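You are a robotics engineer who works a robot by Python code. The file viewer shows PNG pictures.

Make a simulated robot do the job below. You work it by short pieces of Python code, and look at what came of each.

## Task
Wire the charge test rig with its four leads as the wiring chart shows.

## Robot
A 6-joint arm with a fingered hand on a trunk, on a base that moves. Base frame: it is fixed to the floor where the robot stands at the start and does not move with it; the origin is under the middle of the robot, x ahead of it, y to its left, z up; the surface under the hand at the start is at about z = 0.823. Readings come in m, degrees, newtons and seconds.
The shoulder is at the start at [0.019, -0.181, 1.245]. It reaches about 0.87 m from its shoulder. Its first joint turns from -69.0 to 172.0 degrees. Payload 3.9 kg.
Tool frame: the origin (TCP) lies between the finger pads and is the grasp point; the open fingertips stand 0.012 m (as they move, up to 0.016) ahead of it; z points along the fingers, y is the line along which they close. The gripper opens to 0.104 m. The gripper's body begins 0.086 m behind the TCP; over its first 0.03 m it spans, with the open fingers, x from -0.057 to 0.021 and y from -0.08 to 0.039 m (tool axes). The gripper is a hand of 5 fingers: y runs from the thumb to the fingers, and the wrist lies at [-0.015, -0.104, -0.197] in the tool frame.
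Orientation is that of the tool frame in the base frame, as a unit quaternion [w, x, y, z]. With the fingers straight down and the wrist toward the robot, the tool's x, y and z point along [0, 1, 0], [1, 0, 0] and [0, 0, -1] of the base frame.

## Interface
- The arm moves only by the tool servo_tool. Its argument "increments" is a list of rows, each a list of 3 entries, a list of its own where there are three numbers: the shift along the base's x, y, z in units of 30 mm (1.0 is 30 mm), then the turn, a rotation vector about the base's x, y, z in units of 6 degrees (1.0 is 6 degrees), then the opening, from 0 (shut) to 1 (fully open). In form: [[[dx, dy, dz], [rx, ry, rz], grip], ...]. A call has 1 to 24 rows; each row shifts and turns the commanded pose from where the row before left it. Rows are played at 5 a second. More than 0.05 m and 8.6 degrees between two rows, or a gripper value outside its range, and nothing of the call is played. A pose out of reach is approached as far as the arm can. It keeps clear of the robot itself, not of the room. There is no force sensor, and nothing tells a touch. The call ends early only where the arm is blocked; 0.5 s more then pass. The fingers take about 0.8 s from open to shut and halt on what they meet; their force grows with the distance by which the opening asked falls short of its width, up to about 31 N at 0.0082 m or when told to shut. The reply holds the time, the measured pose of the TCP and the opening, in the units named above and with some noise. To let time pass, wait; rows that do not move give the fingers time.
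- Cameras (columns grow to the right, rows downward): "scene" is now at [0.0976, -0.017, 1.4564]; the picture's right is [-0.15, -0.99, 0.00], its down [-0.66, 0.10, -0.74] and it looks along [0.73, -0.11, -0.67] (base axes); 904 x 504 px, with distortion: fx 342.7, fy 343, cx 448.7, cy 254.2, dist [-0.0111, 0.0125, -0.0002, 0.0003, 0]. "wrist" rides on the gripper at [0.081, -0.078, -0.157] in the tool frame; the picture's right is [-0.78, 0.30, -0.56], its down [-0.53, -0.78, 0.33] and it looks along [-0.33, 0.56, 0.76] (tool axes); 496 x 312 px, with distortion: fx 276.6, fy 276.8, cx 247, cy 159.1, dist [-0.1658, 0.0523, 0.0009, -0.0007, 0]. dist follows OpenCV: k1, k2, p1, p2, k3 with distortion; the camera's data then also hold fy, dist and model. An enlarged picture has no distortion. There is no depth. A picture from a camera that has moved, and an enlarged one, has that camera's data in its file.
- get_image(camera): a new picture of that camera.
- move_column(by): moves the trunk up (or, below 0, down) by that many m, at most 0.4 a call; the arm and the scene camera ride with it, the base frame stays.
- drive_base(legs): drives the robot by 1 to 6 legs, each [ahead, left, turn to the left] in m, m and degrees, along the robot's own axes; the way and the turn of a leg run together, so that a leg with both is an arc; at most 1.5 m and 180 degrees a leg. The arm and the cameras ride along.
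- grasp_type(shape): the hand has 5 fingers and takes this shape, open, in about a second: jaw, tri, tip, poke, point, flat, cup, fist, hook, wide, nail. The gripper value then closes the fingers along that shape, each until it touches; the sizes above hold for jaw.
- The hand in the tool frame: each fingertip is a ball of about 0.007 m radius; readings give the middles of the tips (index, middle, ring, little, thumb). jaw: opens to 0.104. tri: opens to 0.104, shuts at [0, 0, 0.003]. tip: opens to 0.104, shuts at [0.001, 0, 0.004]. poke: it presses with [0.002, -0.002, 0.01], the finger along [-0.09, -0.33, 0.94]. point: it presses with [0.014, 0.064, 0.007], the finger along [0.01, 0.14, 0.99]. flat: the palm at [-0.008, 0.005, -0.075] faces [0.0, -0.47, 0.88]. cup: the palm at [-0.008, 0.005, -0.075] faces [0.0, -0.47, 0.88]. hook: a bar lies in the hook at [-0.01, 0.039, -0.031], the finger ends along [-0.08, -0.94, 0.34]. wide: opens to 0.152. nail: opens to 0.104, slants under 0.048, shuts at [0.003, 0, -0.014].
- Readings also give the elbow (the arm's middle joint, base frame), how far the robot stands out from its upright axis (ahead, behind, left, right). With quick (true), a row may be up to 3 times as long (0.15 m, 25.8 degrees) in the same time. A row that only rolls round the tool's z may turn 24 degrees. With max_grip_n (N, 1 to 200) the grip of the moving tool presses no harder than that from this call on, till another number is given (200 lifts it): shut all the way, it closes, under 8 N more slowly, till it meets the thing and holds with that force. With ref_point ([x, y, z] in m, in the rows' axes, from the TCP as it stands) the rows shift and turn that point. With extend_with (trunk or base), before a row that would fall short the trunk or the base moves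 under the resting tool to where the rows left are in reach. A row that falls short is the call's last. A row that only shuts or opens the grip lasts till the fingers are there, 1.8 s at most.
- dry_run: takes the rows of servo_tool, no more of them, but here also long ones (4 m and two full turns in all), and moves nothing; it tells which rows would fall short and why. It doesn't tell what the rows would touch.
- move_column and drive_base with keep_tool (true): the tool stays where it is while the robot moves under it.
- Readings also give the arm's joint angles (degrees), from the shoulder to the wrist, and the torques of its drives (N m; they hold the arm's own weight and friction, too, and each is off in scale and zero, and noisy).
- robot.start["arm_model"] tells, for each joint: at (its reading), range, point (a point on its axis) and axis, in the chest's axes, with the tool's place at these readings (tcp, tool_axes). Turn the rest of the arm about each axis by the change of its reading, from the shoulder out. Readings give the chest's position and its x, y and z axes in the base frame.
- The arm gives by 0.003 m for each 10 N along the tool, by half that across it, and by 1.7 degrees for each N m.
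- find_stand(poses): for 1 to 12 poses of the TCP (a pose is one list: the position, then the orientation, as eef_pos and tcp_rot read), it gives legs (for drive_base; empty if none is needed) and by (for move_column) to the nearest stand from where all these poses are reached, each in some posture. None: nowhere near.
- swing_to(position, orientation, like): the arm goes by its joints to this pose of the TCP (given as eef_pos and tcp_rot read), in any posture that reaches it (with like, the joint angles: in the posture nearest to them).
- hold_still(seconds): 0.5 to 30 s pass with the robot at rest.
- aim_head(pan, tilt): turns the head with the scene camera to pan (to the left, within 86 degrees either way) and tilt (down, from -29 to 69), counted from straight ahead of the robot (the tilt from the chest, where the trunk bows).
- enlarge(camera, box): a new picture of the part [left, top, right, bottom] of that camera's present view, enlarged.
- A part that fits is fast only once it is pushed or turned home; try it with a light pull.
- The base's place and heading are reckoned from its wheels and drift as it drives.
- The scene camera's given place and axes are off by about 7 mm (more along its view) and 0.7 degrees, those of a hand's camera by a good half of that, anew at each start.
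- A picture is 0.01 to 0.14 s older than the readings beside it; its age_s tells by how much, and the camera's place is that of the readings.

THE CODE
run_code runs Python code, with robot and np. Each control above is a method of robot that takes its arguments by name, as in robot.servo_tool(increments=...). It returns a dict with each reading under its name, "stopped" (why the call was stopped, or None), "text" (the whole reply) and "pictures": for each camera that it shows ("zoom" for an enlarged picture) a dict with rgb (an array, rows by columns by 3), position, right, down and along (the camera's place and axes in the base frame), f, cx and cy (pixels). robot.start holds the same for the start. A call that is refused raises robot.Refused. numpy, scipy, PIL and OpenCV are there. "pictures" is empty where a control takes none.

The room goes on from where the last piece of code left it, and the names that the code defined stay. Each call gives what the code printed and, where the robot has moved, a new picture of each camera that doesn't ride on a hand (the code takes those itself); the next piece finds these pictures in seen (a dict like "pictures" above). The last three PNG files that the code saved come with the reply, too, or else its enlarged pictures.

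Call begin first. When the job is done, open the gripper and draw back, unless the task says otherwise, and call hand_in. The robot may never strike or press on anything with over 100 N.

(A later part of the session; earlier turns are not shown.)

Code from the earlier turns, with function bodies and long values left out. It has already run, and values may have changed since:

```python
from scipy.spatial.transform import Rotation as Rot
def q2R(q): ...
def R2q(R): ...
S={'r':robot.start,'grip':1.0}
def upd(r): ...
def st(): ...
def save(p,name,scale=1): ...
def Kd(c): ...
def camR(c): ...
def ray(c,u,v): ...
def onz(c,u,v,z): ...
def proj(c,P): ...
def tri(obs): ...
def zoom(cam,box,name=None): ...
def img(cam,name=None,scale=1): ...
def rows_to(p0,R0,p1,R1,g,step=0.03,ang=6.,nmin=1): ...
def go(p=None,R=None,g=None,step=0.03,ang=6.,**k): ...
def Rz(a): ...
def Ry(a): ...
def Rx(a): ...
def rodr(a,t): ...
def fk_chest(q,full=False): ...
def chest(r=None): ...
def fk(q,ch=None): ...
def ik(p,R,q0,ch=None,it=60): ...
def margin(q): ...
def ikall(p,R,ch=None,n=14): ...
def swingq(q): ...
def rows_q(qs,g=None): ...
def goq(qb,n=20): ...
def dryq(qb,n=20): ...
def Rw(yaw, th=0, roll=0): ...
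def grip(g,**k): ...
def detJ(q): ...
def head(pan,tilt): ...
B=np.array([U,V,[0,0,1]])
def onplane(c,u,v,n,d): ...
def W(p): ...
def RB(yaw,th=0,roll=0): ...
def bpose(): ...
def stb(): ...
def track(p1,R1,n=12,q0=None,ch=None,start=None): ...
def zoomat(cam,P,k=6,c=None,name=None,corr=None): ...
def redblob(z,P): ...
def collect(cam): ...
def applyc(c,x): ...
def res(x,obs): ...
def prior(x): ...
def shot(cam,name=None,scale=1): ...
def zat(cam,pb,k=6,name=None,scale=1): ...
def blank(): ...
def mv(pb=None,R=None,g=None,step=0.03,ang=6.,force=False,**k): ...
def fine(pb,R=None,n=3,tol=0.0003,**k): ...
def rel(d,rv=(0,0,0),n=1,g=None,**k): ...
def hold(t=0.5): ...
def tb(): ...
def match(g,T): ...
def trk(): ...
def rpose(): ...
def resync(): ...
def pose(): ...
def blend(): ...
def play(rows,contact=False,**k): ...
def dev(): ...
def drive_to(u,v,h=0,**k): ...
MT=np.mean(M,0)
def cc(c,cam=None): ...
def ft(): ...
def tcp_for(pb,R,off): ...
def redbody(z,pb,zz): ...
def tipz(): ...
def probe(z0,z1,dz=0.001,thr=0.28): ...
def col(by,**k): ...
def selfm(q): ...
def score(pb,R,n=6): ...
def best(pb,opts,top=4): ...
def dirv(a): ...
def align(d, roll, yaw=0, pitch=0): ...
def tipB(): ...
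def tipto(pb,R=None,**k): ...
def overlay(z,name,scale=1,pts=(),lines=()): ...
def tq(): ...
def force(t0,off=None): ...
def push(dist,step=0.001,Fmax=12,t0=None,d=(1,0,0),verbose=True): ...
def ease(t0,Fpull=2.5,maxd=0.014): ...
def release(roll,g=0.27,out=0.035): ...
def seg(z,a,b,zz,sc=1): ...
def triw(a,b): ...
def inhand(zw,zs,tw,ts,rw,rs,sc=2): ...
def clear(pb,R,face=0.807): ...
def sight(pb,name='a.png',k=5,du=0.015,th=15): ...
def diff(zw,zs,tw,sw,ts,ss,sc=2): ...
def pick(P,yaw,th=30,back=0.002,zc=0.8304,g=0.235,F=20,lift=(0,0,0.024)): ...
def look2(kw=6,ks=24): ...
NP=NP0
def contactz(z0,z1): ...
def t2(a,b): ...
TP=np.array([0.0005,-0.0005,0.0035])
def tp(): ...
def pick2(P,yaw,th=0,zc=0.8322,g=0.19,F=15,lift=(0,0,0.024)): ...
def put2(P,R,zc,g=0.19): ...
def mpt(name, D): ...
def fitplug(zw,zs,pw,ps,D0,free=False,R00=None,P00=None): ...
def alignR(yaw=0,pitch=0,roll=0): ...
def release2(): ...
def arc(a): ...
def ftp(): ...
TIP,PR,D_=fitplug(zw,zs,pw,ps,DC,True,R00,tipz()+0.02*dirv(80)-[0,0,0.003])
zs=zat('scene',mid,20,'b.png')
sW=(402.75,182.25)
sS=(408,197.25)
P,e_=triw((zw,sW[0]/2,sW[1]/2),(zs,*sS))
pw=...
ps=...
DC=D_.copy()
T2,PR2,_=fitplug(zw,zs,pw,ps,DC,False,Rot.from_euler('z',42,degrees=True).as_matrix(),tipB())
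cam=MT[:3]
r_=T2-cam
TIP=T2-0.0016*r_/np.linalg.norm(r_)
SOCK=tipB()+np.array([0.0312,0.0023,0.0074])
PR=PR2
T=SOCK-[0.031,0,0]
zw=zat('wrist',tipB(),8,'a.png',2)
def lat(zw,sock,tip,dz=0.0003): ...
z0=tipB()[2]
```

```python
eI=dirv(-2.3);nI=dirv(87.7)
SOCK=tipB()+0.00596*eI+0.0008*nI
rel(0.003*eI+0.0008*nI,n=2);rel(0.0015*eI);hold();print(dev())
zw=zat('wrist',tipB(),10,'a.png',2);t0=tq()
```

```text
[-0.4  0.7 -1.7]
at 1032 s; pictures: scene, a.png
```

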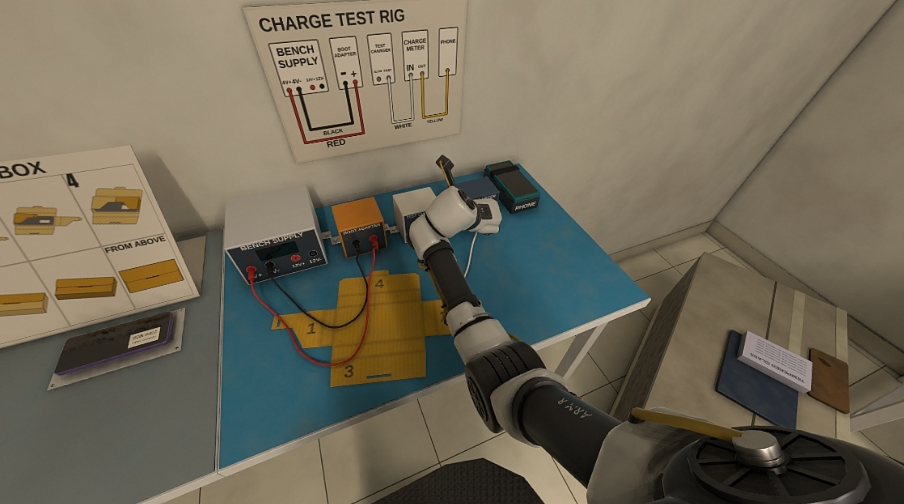

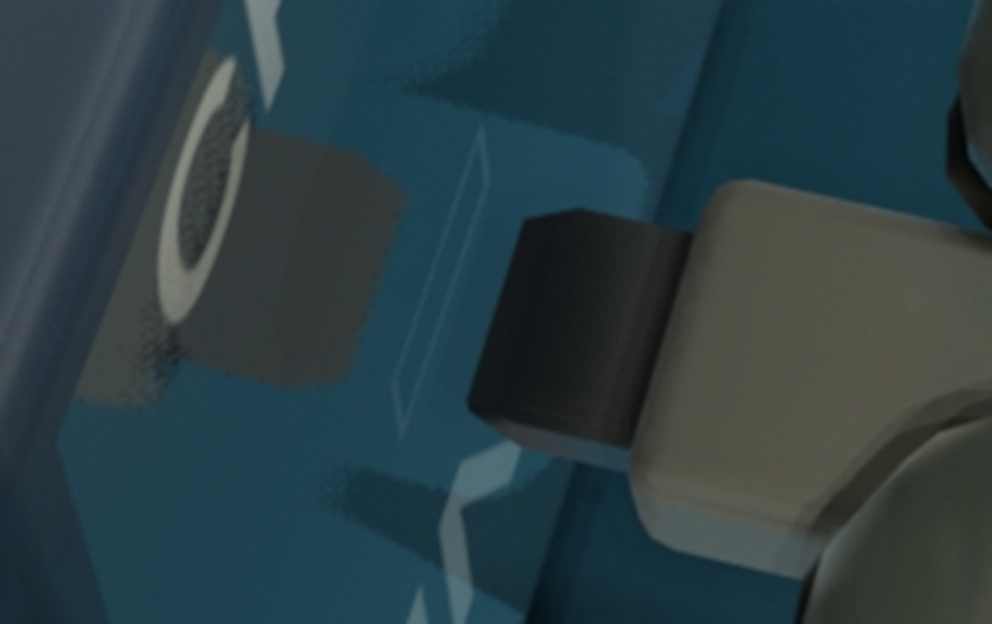

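```python
SOCK=tipB()+0.0022*eI-0.0004*nI+[0,0,0.0003]
rel(-0.0004*nI+np.array([0,0,0.0003]),contact=True)
t0=push(0.005,0.001,7,d=eI)
zw=zat('wrist',tipB(),10,'a.png',2);print(ft())
```

```text
[-1.2  0.   0. ] [ 0.2 -0.3 -0.4] [0.  0.2 0.4]
[-0.2  0.   0. ] [-0.7 -0.  -0.6] [ 2.  -0.7  0. ]
[ 0.8 -0.   0. ] [-1.  -0.5  0.3] [ 2.9 -0.3 -0.2]
[ 1.8 -0.1  0. ] [-1.3  0.  -0.7] [ 4.  -0.3 -0.3]
[ 2.8 -0.1  0. ] [-1.7 -0.8  1.5] [ 7.9 -0.6 -1.4]
(0.005, [0.0037, 0.0091, -0.0133], [0.0021, -0.0119, -0.0141])
at 1035 s; pictures: scene, a.png
```

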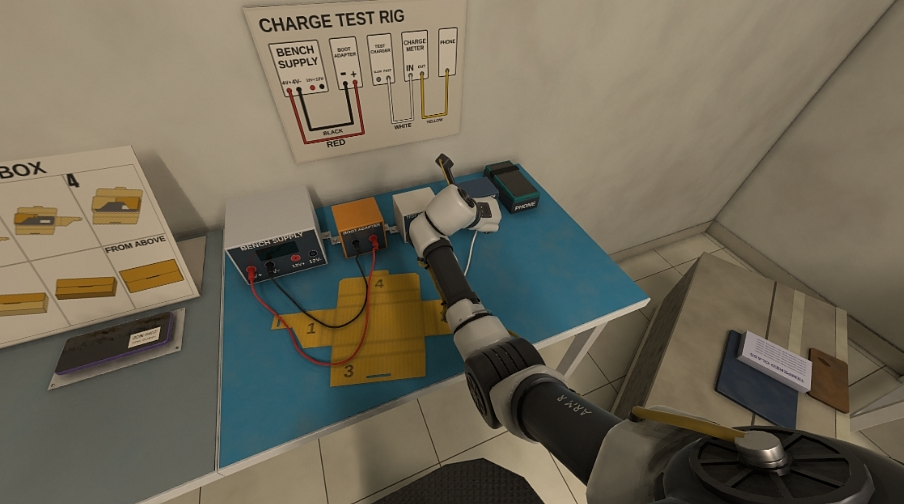

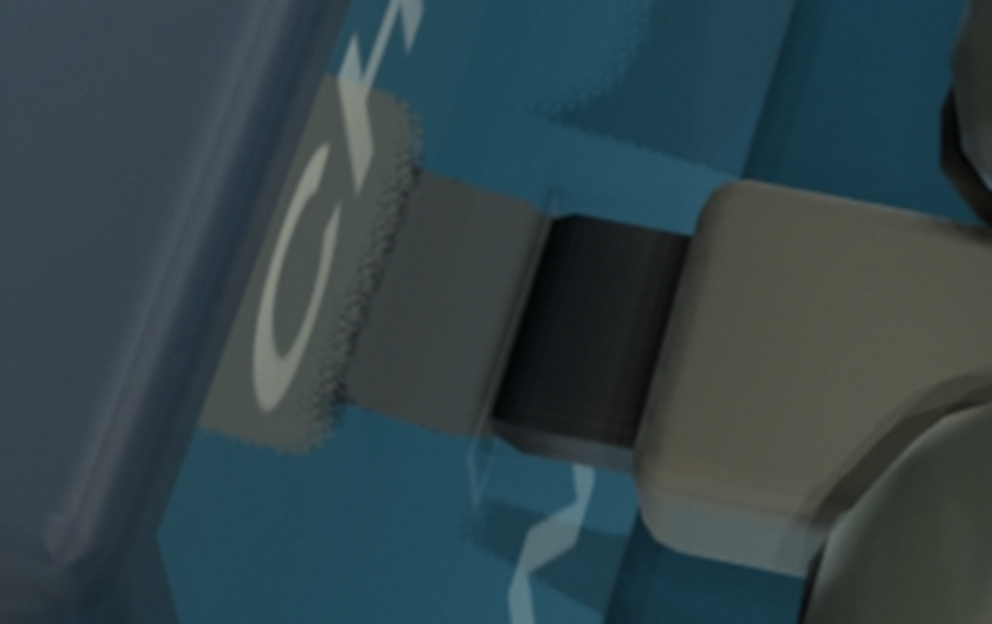

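```python
rel(-0.0015*eI+0.0005*nI,contact=True);rel(0.0006*nI,contact=True);print(np.round(force(t0),1))
SOCK=SOCK+0.0011*nI
a=zat('wrist',tipB(),10)
push(0.003,0.001,8,t0=t0,d=eI)
zw=zat('wrist',tipB(),10);save(np.hstack([a['rgb'],zw['rgb']]),'a.png',1.8);print(ft())
```

```text
[ 2.2  1.1 -0.6]
[ 2.3 -0.1  0. ] [-0.9  0.8  1.2] [ 3.9 -0.9 -1.2]
[ 3.3 -0.1  0. ] [-1.5 -1.9 -0.1] [ 5.1  0.7 -0.4]
[ 4.3 -0.2  0. ] [-0.7 -1.5 -0.1] [ 8.5  0.8 -1.6]
(0.0047, [0.0052, 0.0092, -0.0134], [0.0019, -0.012, -0.015])
at 1038 s; pictures: scene, a.png
```

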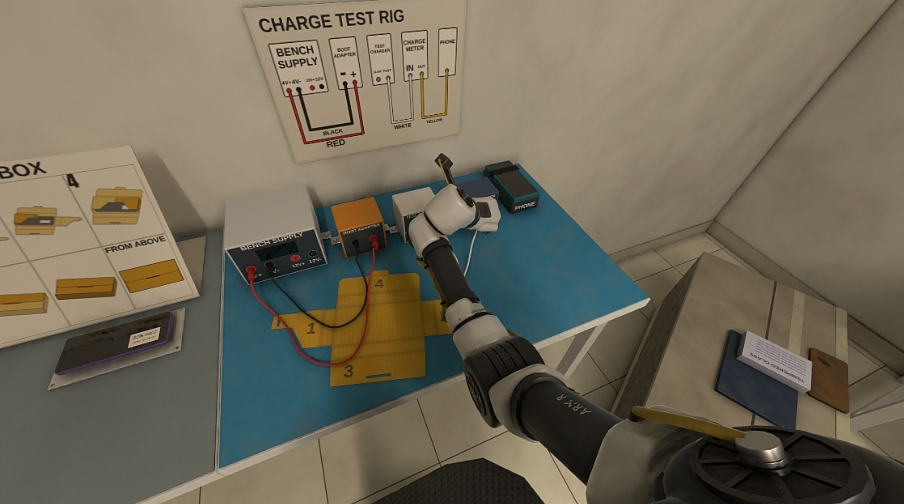

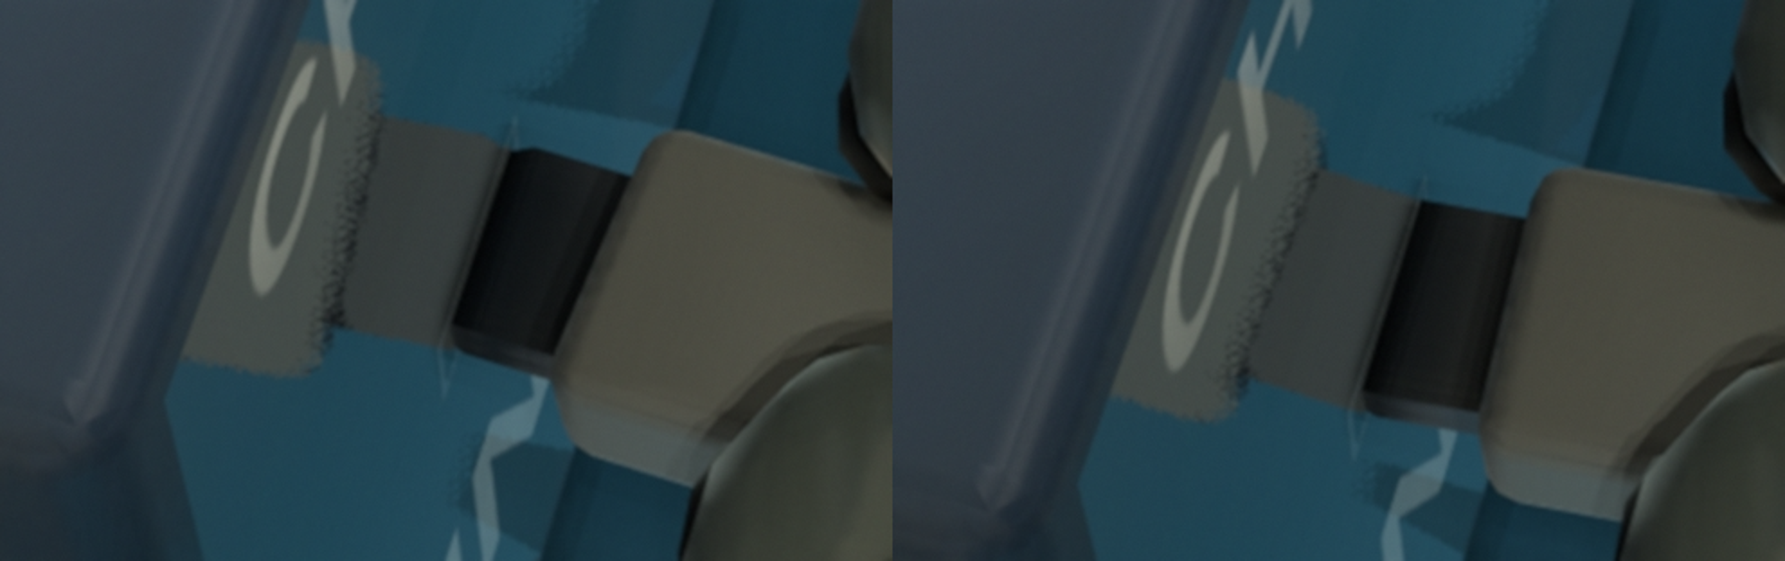

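```python
rel(0.0013*nI+np.array([0,0,0.0007]),contact=True);print(np.round(force(t0),1),dev())
a=zat('wrist',tipB(),10)
push(0.002,0.001,10,t0=t0,d=eI+0.15*nI+np.array([0,0,0.15]))
zw=zat('wrist',tipB(),10);save(np.hstack([a['rgb'],zw['rgb']]),'a.png',1.8);print(ft())
```

```text
[3.9 3.7 0.7] [-2.9 -1.9  0.4]
[5.4 1.2 0.9] [-2.9 -0.3  0.5] [ 5.4  2.9 -0.1]
[6.4 1.3 1. ] [-2.  -0.2  1. ] [ 8.6 -0.6 -1.9]
(0.0048, [0.0043, 0.0089, -0.0146], [0.0018, -0.0137, -0.0152])
at 1040 s; pictures: scene, a.png
```

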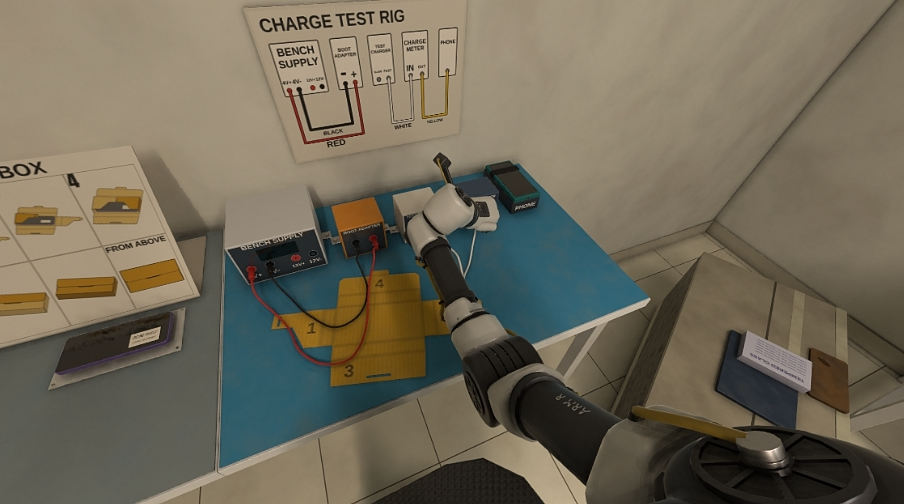

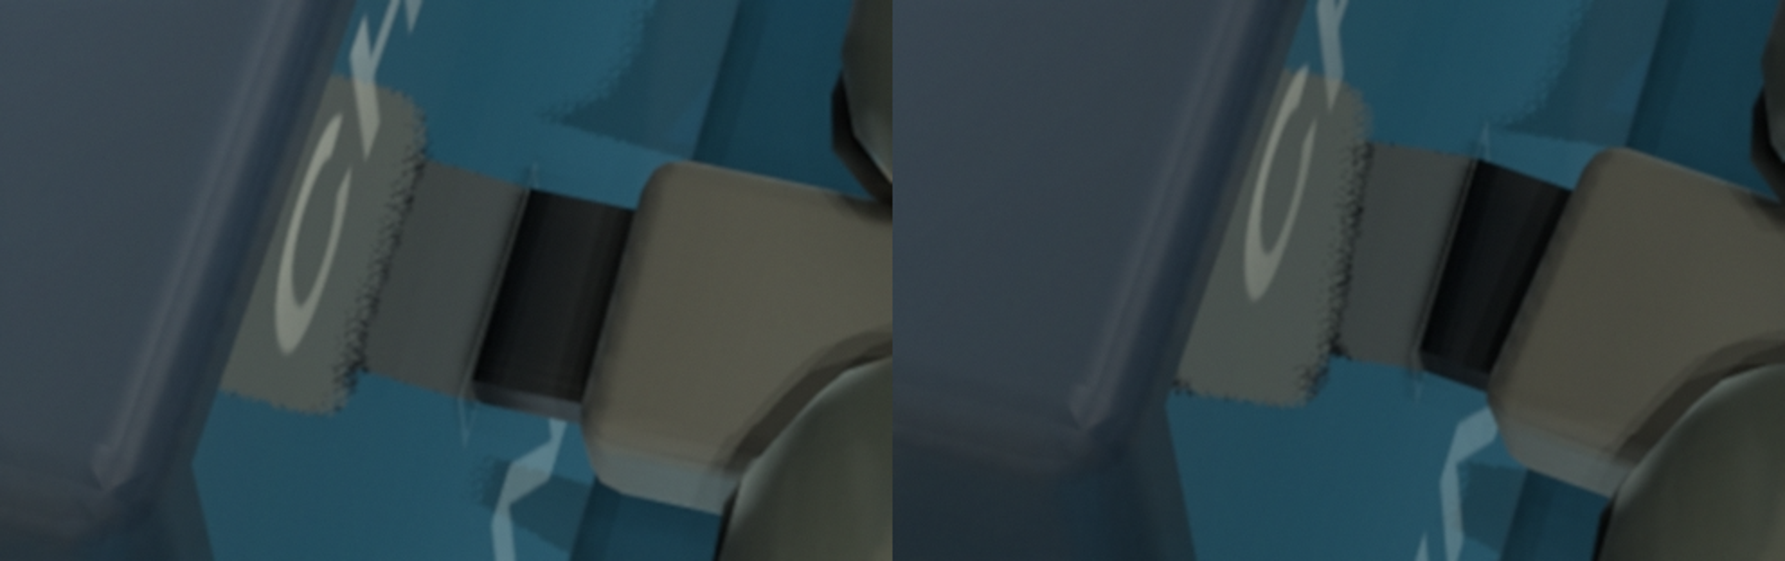

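```python
rel(-0.0008*nI,contact=True);print(np.round(force(t0),1),dev())
a=zat('wrist',tipB(),8)
push(0.002,0.001,12,t0=t0,d=eI+np.array([0,0,0.15]))
zw=zat('wrist',tipB(),8);save(np.hstack([a['rgb'],zw['rgb']]),'a.png',1.8);print(ft())
```

```text
[ 8.6 -1.6 -2.1] [-1.9  0.4  0.9]
[7.3 0.5 1.1] [-2.1 -0.1  0.9] [ 9.3 -2.3 -1.6]
[8.3 0.5 1.3] [-3.1 -0.2  0.7] [11.6 -3.  -1.5]
(0.0051, [0.0043, 0.0089, -0.0146], [0.0026, -0.0129, -0.0151])
at 1041 s; pictures: scene, a.png
```

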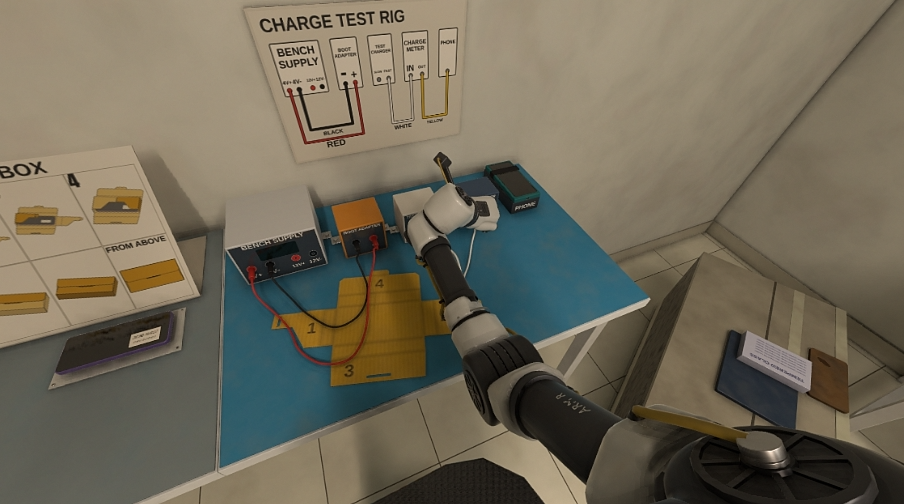

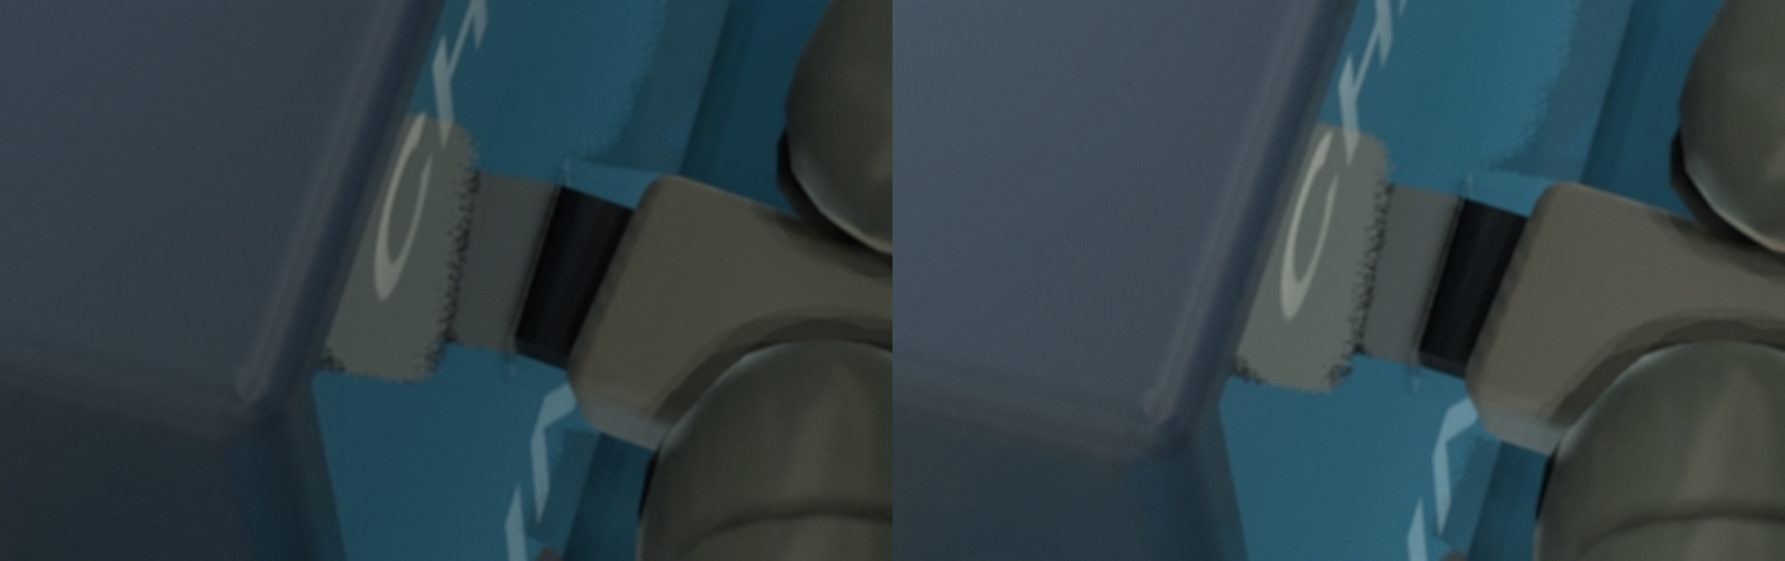

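```python
rel(-0.0007*nI+np.array([0,0,0.0003]),contact=True);print(np.round(force(t0),1),dev())
a=zat('wrist',tipB(),8)
push(0.002,0.001,15,t0=t0,d=eI+0.05*nI+np.array([0,0,0.15]))
zw=zat('wrist',tipB(),8);save(np.hstack([a['rgb'],zw['rgb']]),'a.png',1.8);print(ft())
```

```text
[ 6.2 -1.4 -0.9] [-1.8 -0.2  0.3]
[ 9.3 -0.2  1.7] [-1.3 -0.8  0.1] [-0.2  0.6  0.4]
[10.3 -0.2  1.9] [-1.9 -0.6  0.1] [-0.1  0.8  0.6]
(0.0, [0.0042, 0.0036, -0.0138], [0.0022, -0.0057, -0.0153])
at 1044 s; pictures: scene, a.png
```

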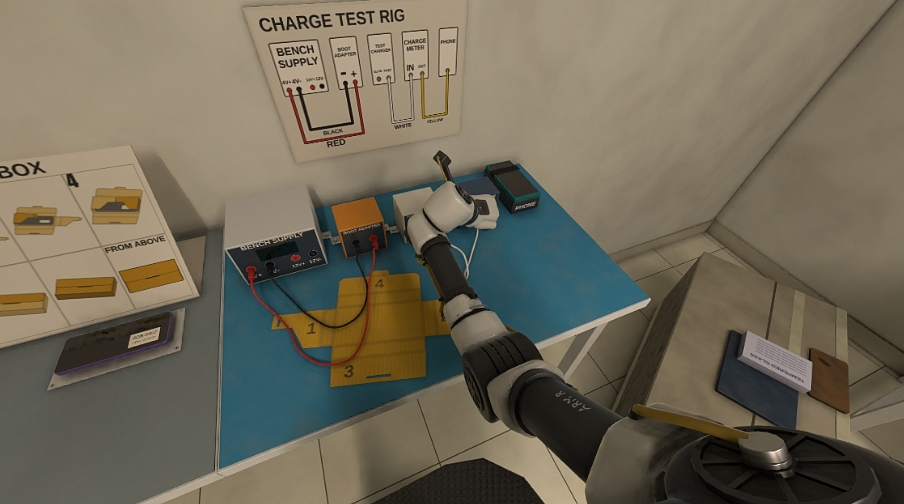

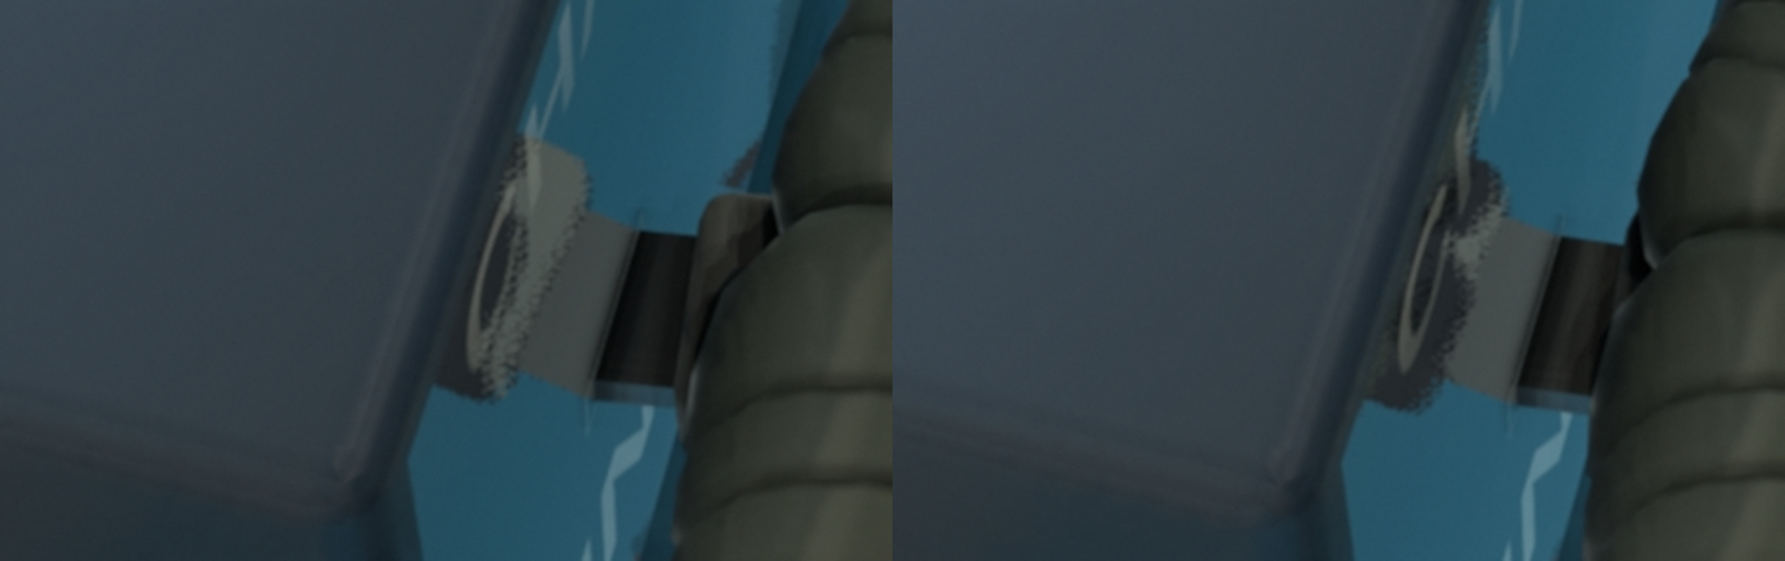

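```python
rel([-0.002,0,0.012],n=3,contact=True);rel([-0.025,-0.0,0.012],n=3,contact=True)
R=RB(45,35,0);mv(tcp_for([0.70,-0.46,0.905],R,NP),R,step=0.015,ang=5);hold()
zw=zat('wrist',SOCK-[0.018,0,0.003],5,'a.png',2);zs=zat('scene',SOCK-[0.018,0,0.003],20,'b.png')
```

```text
at 1049 s; pictures: scene, a.png, b.png
```

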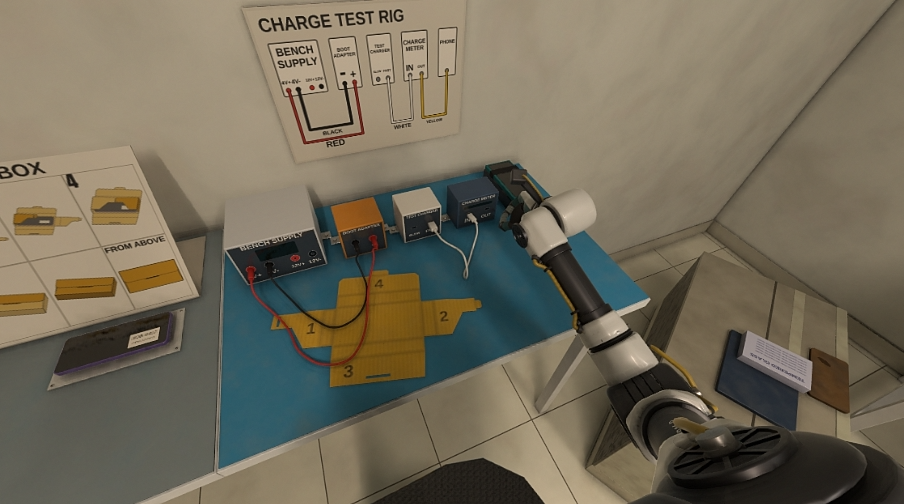

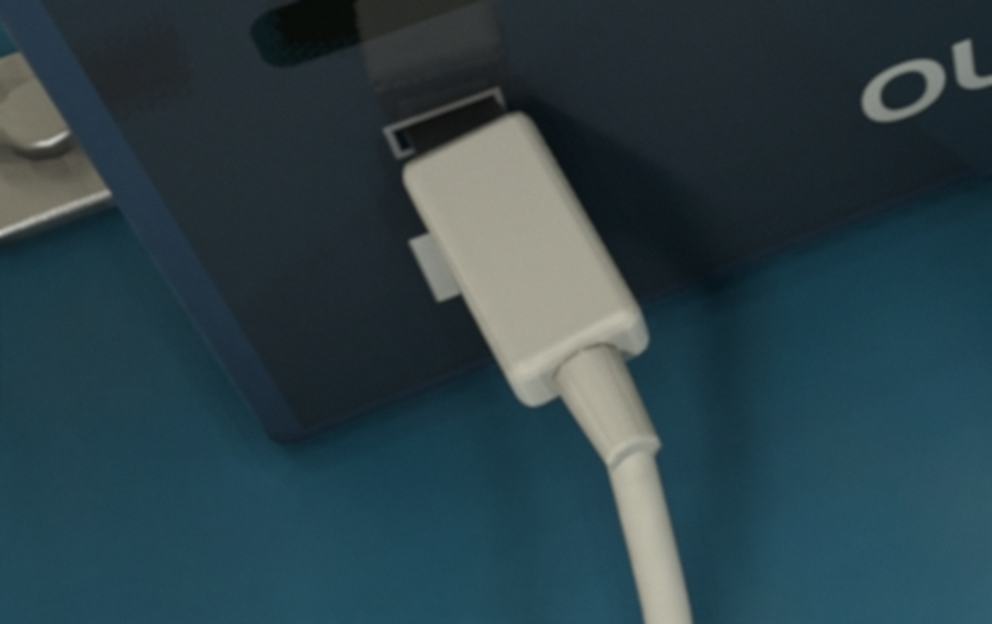

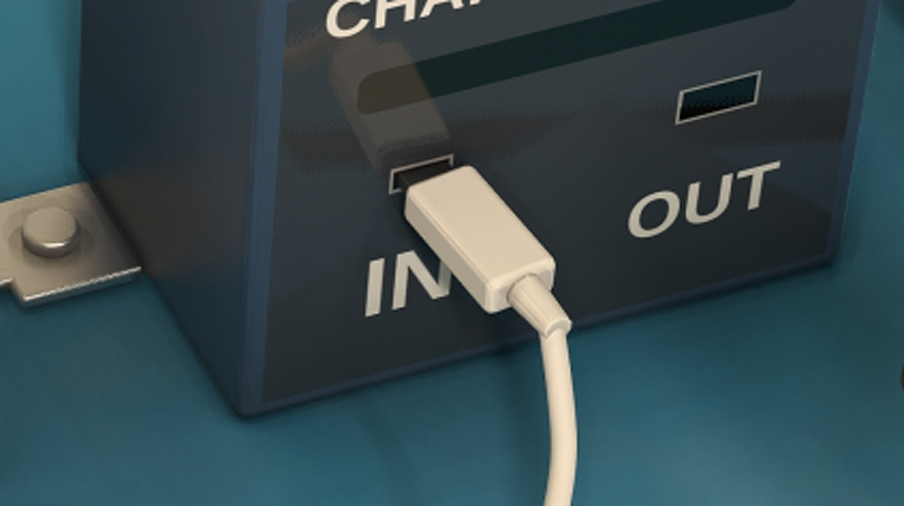

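```python
sW=np.mean([(384,129),(500,87),(507,116),(397,160)],0);sS=np.mean([(389,171),(453,154),(452,179),(388,196)],0)
P,e_=triw((zw,sW[0]/2,sW[1]/2),(zs,*sS));Ss=B@P;print(Ss,e_,SOCK)
pw={'fRT':(526,108),'fLT':(399,168),'rRT':(642,305),'rLT':(508,373),'rRB':(651,348),'rLB':(527,411)}
ps={'fRT':(473,163),'fLT':(406,186),'rRT':(557,257),'rLT':(486,284),'rLB':(485,316),'fLB':(403,215)}
a_,b_,_=fitplug(zw,zs,pw,ps,DC,False,np.eye(3),Ss+[0.0025,0,0])
p,R=pose();Tp=B@(p+R@a_);Rp=B@R@b_
print('tip-sock',(Tp-Ss)*1000,'pinch-sock',(Tp-0.0215*Rp[:,0]-Ss)*1000)
```

```text
[ 0.7852 -0.4174  0.871 ] [-0.002  -0.0009 -0.0015] [ 0.7845 -0.4162  0.8704]
tip [ 0.7877 -0.4181  0.8703] yaw,pitch(+down),roll [ 3.5  1.1 -1.1] skew 2.5 dims [ 6.4  8.5  2.3  1.6 25.3 11.1  6.7] rms 0.45 max 0.79
tip-sock [ 2.5266 -0.6515 -0.6472] pinch-sock [-18.9304  -1.9457  -0.2308]
at 1049 s; pictures: none, as the robot has not moved
```

```python
mv(tcp_for([0.66,-0.47,0.93],R,NP),R,step=0.015)
upd(robot.grasp_type(shape='tip'));S['grip']=1.0
grip(0.24,max_grip_n=200)
G=np.array([0.7848,-0.4168,0.8706])+[-0.0189,-0.0015,-0.0003]
R=RB(-1,35,0)
mv(tcp_for(G+[-0.04,0,0.035],R,TP),R,step=0.015,ang=5)
mv(tcp_for(G+[-0.003,0,0.018],R,TP),R,step=0.008);hold()
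a=zat('wrist',G,6);print(ft())
save(a,'a.png',2);zw=a
```

```text
(0.0228, [0.0003, 0.0193, 0.0044], [-0.0003, -0.02, 0.003])
at 1057 s; pictures: scene, a.png
```

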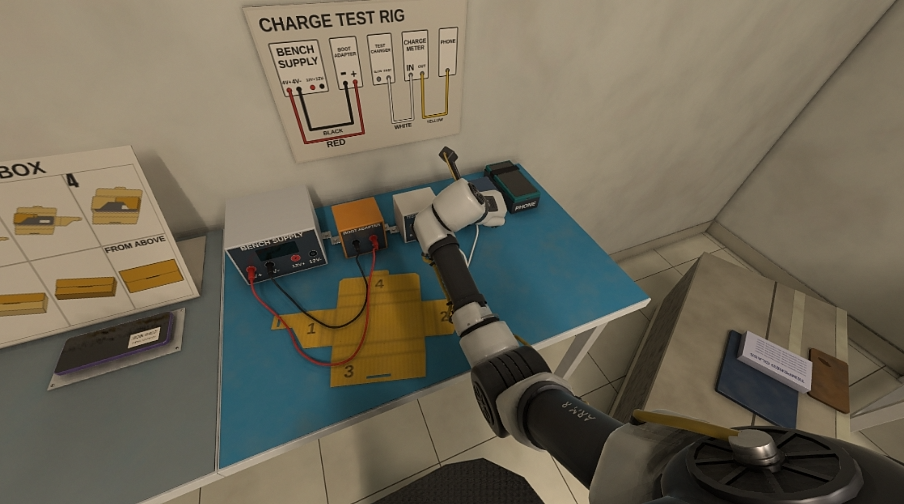

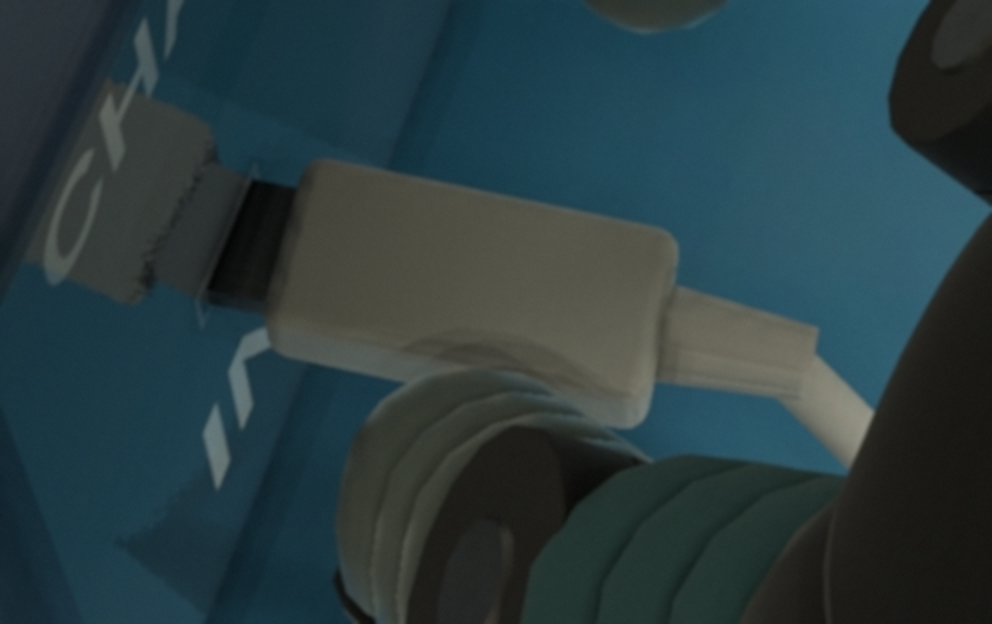

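```python
A,C,yaw=seg(zw,(292,236),(663,311),0.8736,2);print(A,C,yaw,np.linalg.norm(A-C))
print(B@onz(zw,229/2,246/2,0.8706))
G2=A+(C-A)*0.6;G2[2]=0.8700;print(G2,G)
mv(tcp_for(G2+[0,0,0.008],R,TP),R,step=0.005);mv(tcp_for(G2,R,TP),R,step=0.003);hold()
zw=zat('wrist',G2,6,'a.png',2);print(dev())
```

```text
[ 0.7798 -0.418   0.8736] [ 0.755  -0.4199  0.8736] 4.402665967097004 0.02485084192798167
[ 0.7842 -0.4173  0.8706]
[ 0.7649 -0.4192  0.87  ] [ 0.7659 -0.4183  0.8703]
[ 1.  -1.2 -0.7]
at 1060 s; pictures: scene, a.png
```

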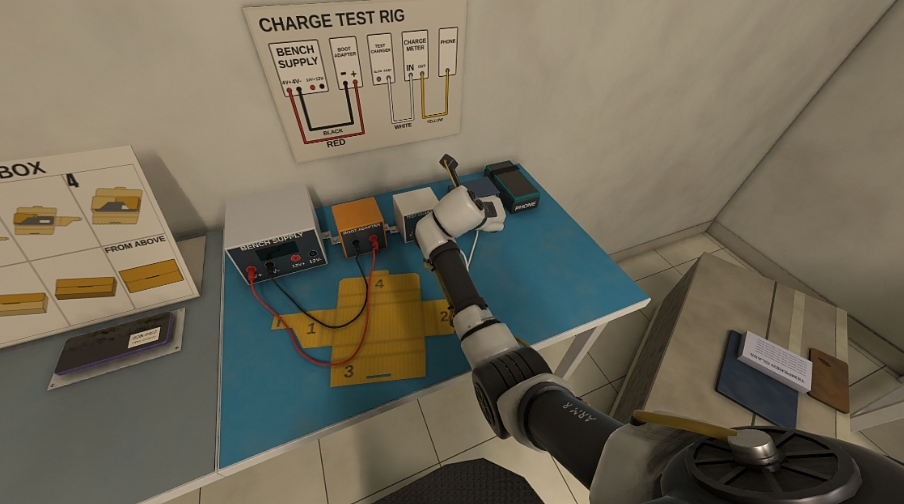

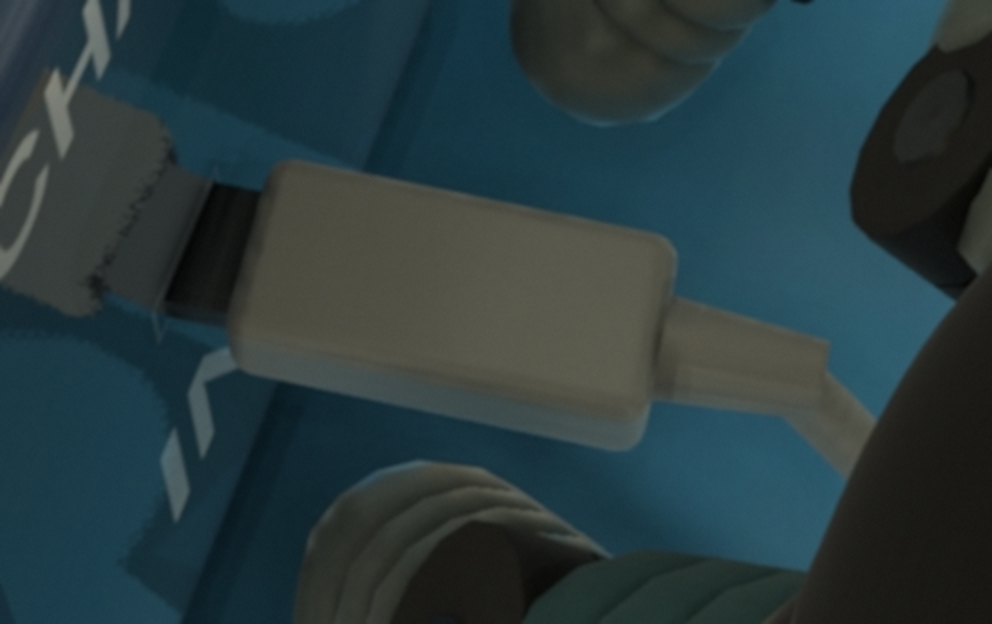

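```python
rel([0,0.0012,0])
t0=tq()
grip(0.16,max_grip_n=5);grip(0,max_grip_n=4);hold();print(ft(),np.round(force(t0),1))
a=zat('wrist',tp()+[0.005,0,0],6)
grip(0,max_grip_n=25);hold();print(ft(),np.round(force(t0),1))
b=zat('wrist',tp()+[0.005,0,0],6);save(np.hstack([a['rgb'],b['rgb']]),'a.png',1.8)
```

```text
(0.0143, [0.0006, 0.011, 0.0034], [0.0002, -0.0133, 0.0024]) [ 2.5 -1.8 -1.5]
(0.0103, [0.0011, 0.009, 0.0035], [-0.0006, -0.0102, 0.0024]) [ 1.8 -1.2 -1.3]
at 1064 s; pictures: scene, a.png
```

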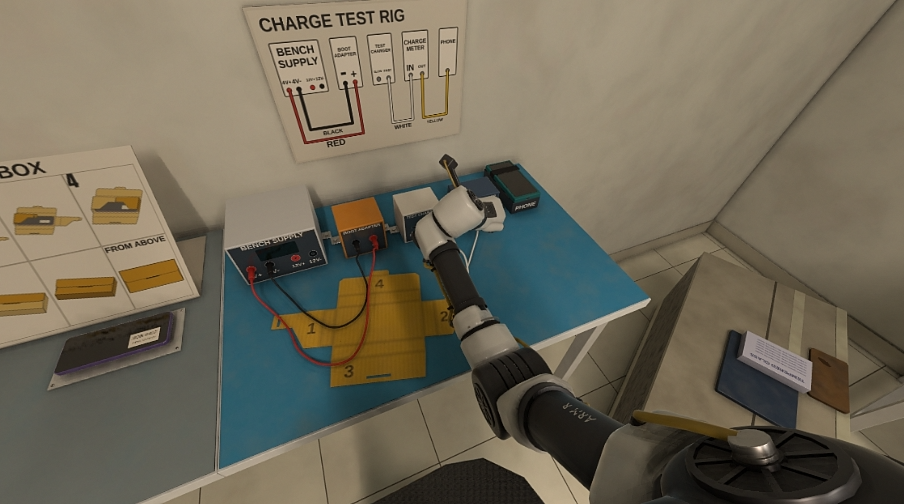

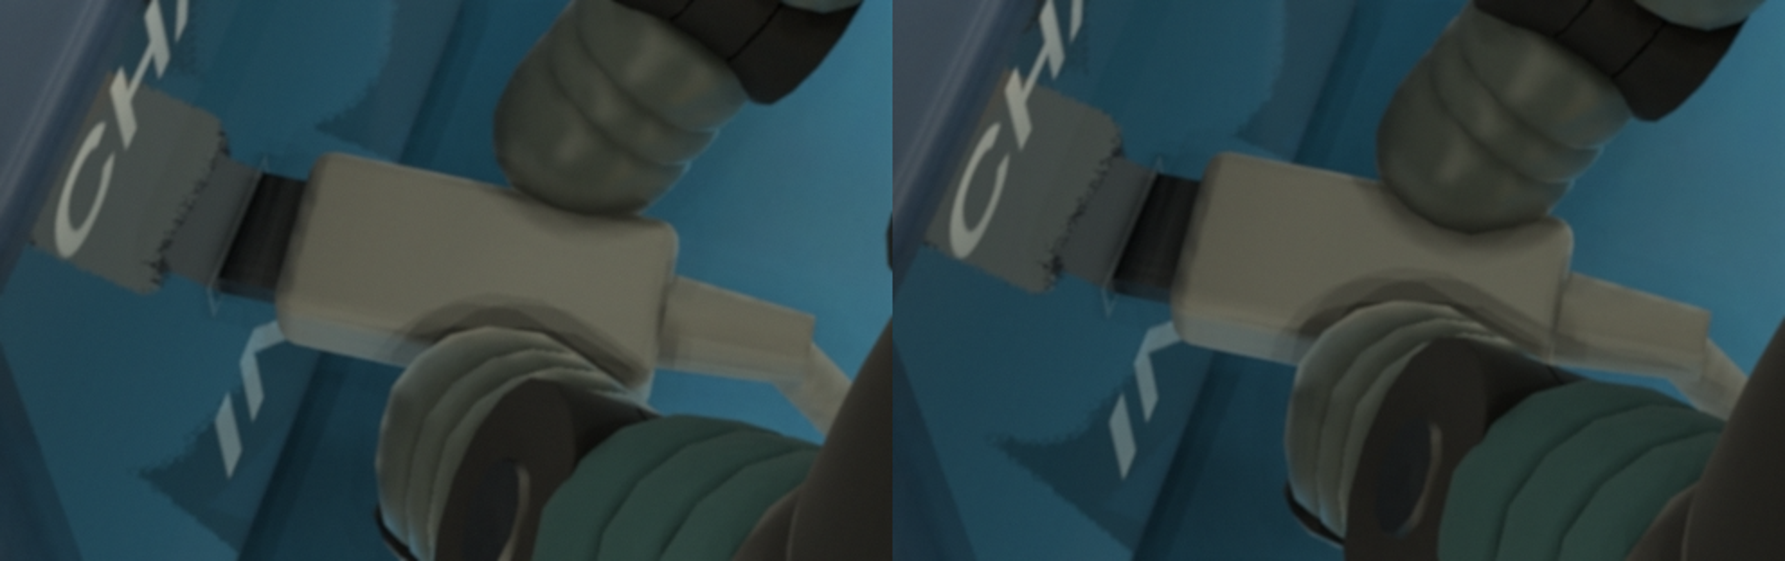

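```python
TIP=TP+pose()[1].T@W([0.022,0.0015,0]);SOCK=tipB()-0.0025*eI
rel([0,0.0012,0.0003],contact=True);print(np.round(force(t0),1))
a=zat('wrist',tp()+[0.008,0,0],6)
push(0.004,0.001,13,t0=t0,d=eI+0.1*nI+np.array([0,0,0.12]))
b=zat('wrist',tp()+[0.008,0,0],6);save(np.hstack([a['rgb'],b['rgb']]),'a.png',1.8);print(ft())
```

```text
[ 0.5  0.6 -0.6]
[3.5 1.2 0.4] [-1.7 -0.3 -0.3] [ 2.5  1.  -0.5]
[4.5 1.2 0.5] [-2.4 -0.7 -0.5] [ 5.5  0.3 -1.8]
[5.5 1.3 0.7] [-2.4 -1.4  0.2] [ 8.3  0.1 -2.3]
[6.5 1.3 0.8] [-3.3 -1.4 -0.1] [ 9.9 -0.5 -2.2]
(0.0103, [0.0011, 0.0103, 0.0031], [-0.0006, -0.0102, 0.0024])
at 1067 s; pictures: scene, a.png
```

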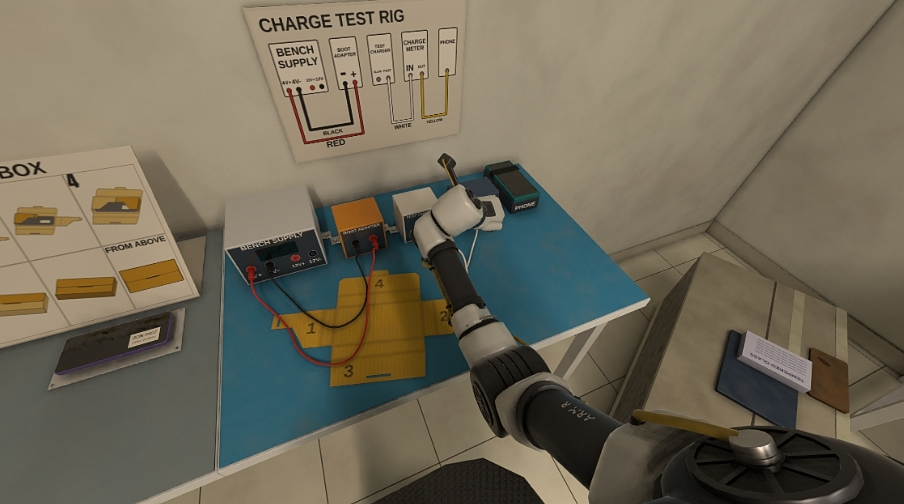

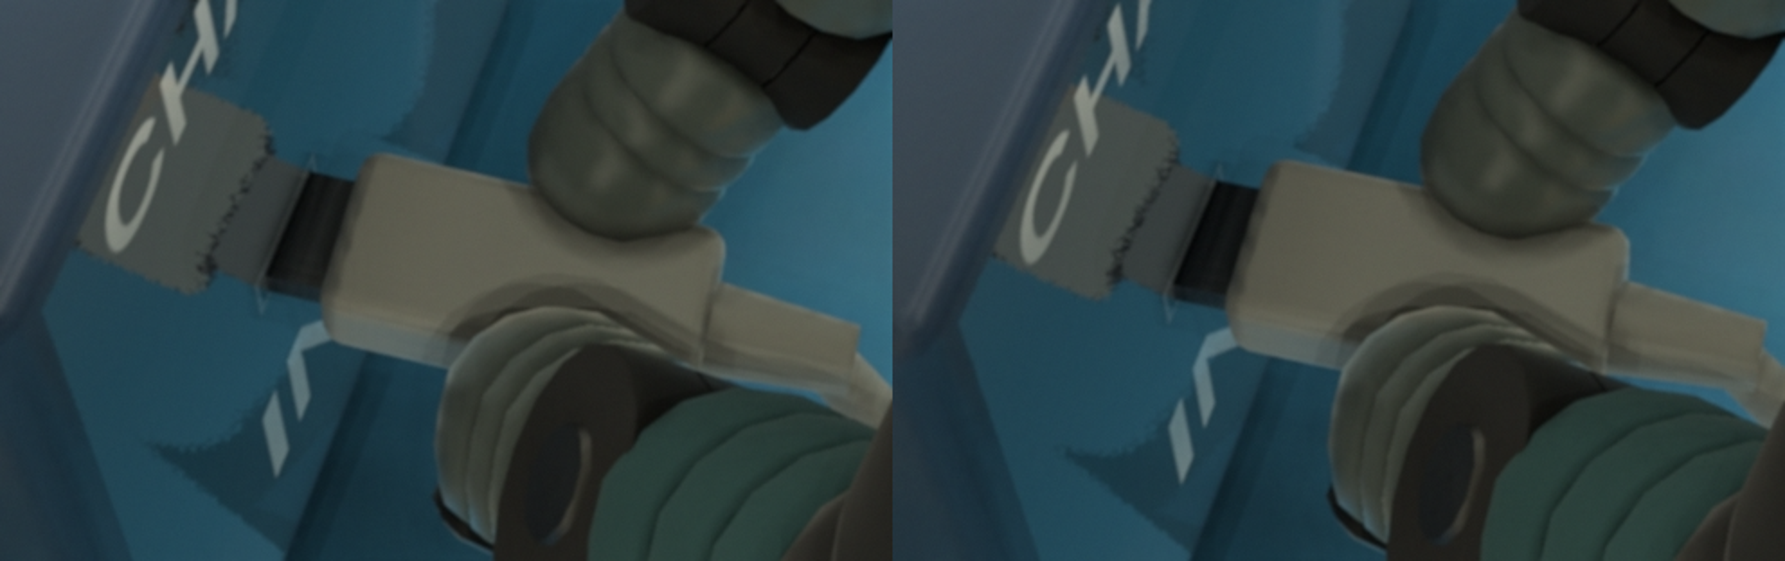

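```python
rel([0,0.001,0.0005],contact=True);print(np.round(force(t0),1),dev())
a=zat('wrist',tp()+[0.008,0,0],6)
rel([0,0.0008,0.0005],contact=True);print(np.round(force(t0),1),dev())
b=zat('wrist',tp()+[0.008,0,0],6);save(np.hstack([a['rgb'],b['rgb']]),'a.png',1.8);print(ft())
```

```text
[ 7.9  1.6 -1.1] [-3.  -2.3  0. ]
[ 9.2  1.7 -1.7] [-2.2 -2.5  0.1]
(0.0103, [0.0011, 0.0103, 0.0031], [-0.0006, -0.0102, 0.0024])
at 1068 s; pictures: scene, a.png
```

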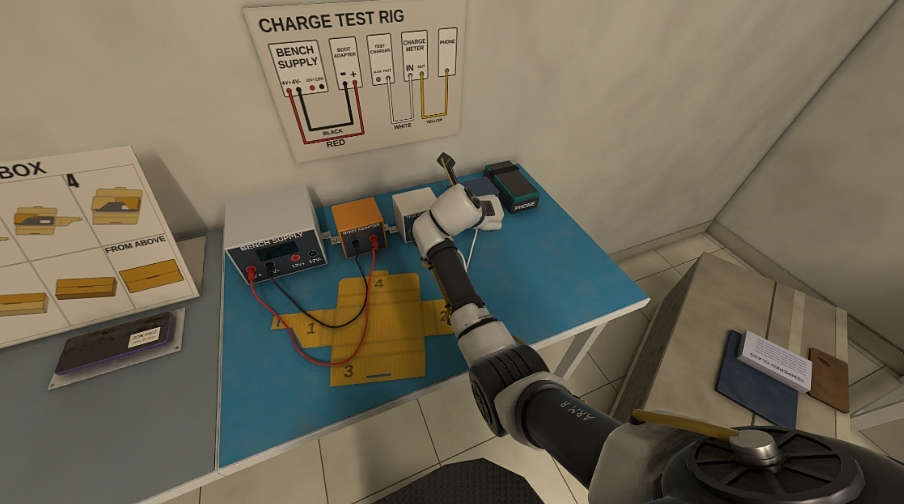

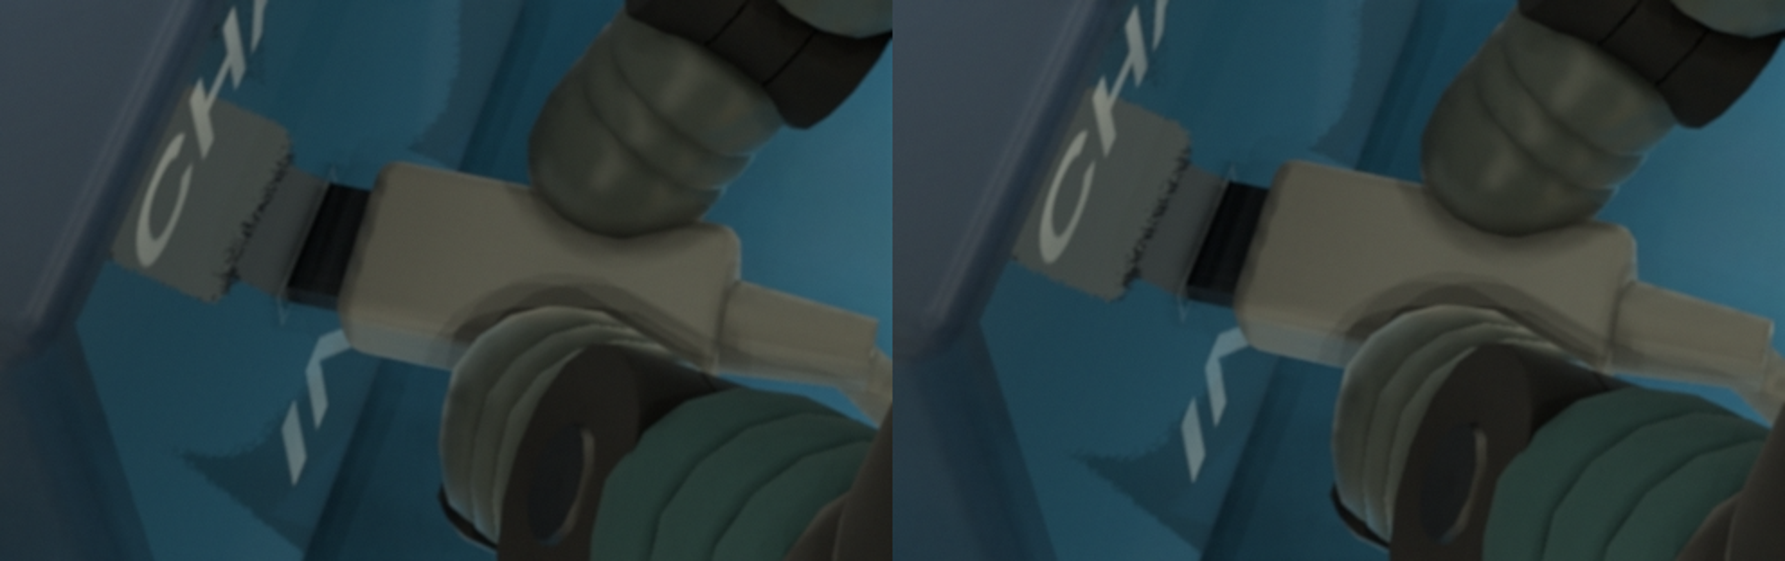

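```python
rel([-0.003,-0.0005,-0.0007],n=2,contact=True);print(np.round(force(t0),1),dev())
P=tp();R=RB(-7,35,0);mv(tcp_for(P,R,TP),R,ang=2,contact=True);print(np.round(force(t0),1),dev())
a=zat('wrist',tp()+[0.008,0,0],6)
grip(0,max_grip_n=31)
push(0.002,0.001,13,t0=t0,d=eI+0.05*nI+np.array([0,0,0.12]))
b=zat('wrist',tp()+[0.008,0,0],6);save(np.hstack([a['rgb'],b['rgb']]),'a.png',1.8);print(ft())
```

```text
[ 4.6  2.1 -1. ] [-0.5 -0.4  2. ]
[ 1.8  0.7 -0. ] [0.1 0.4 0.5]
[4.5 0.4 1.2] [-1.2  0.   0.3] [ 3.5 -0.8 -0.3]
[5.5 0.4 1.3] [-2.  -0.   0.2] [ 4.8 -0.6  0.1]
(0.0097, [0.0018, 0.0095, 0.003], [0.0008, -0.0108, 0.0015])
at 1071 s; pictures: scene, a.png
```

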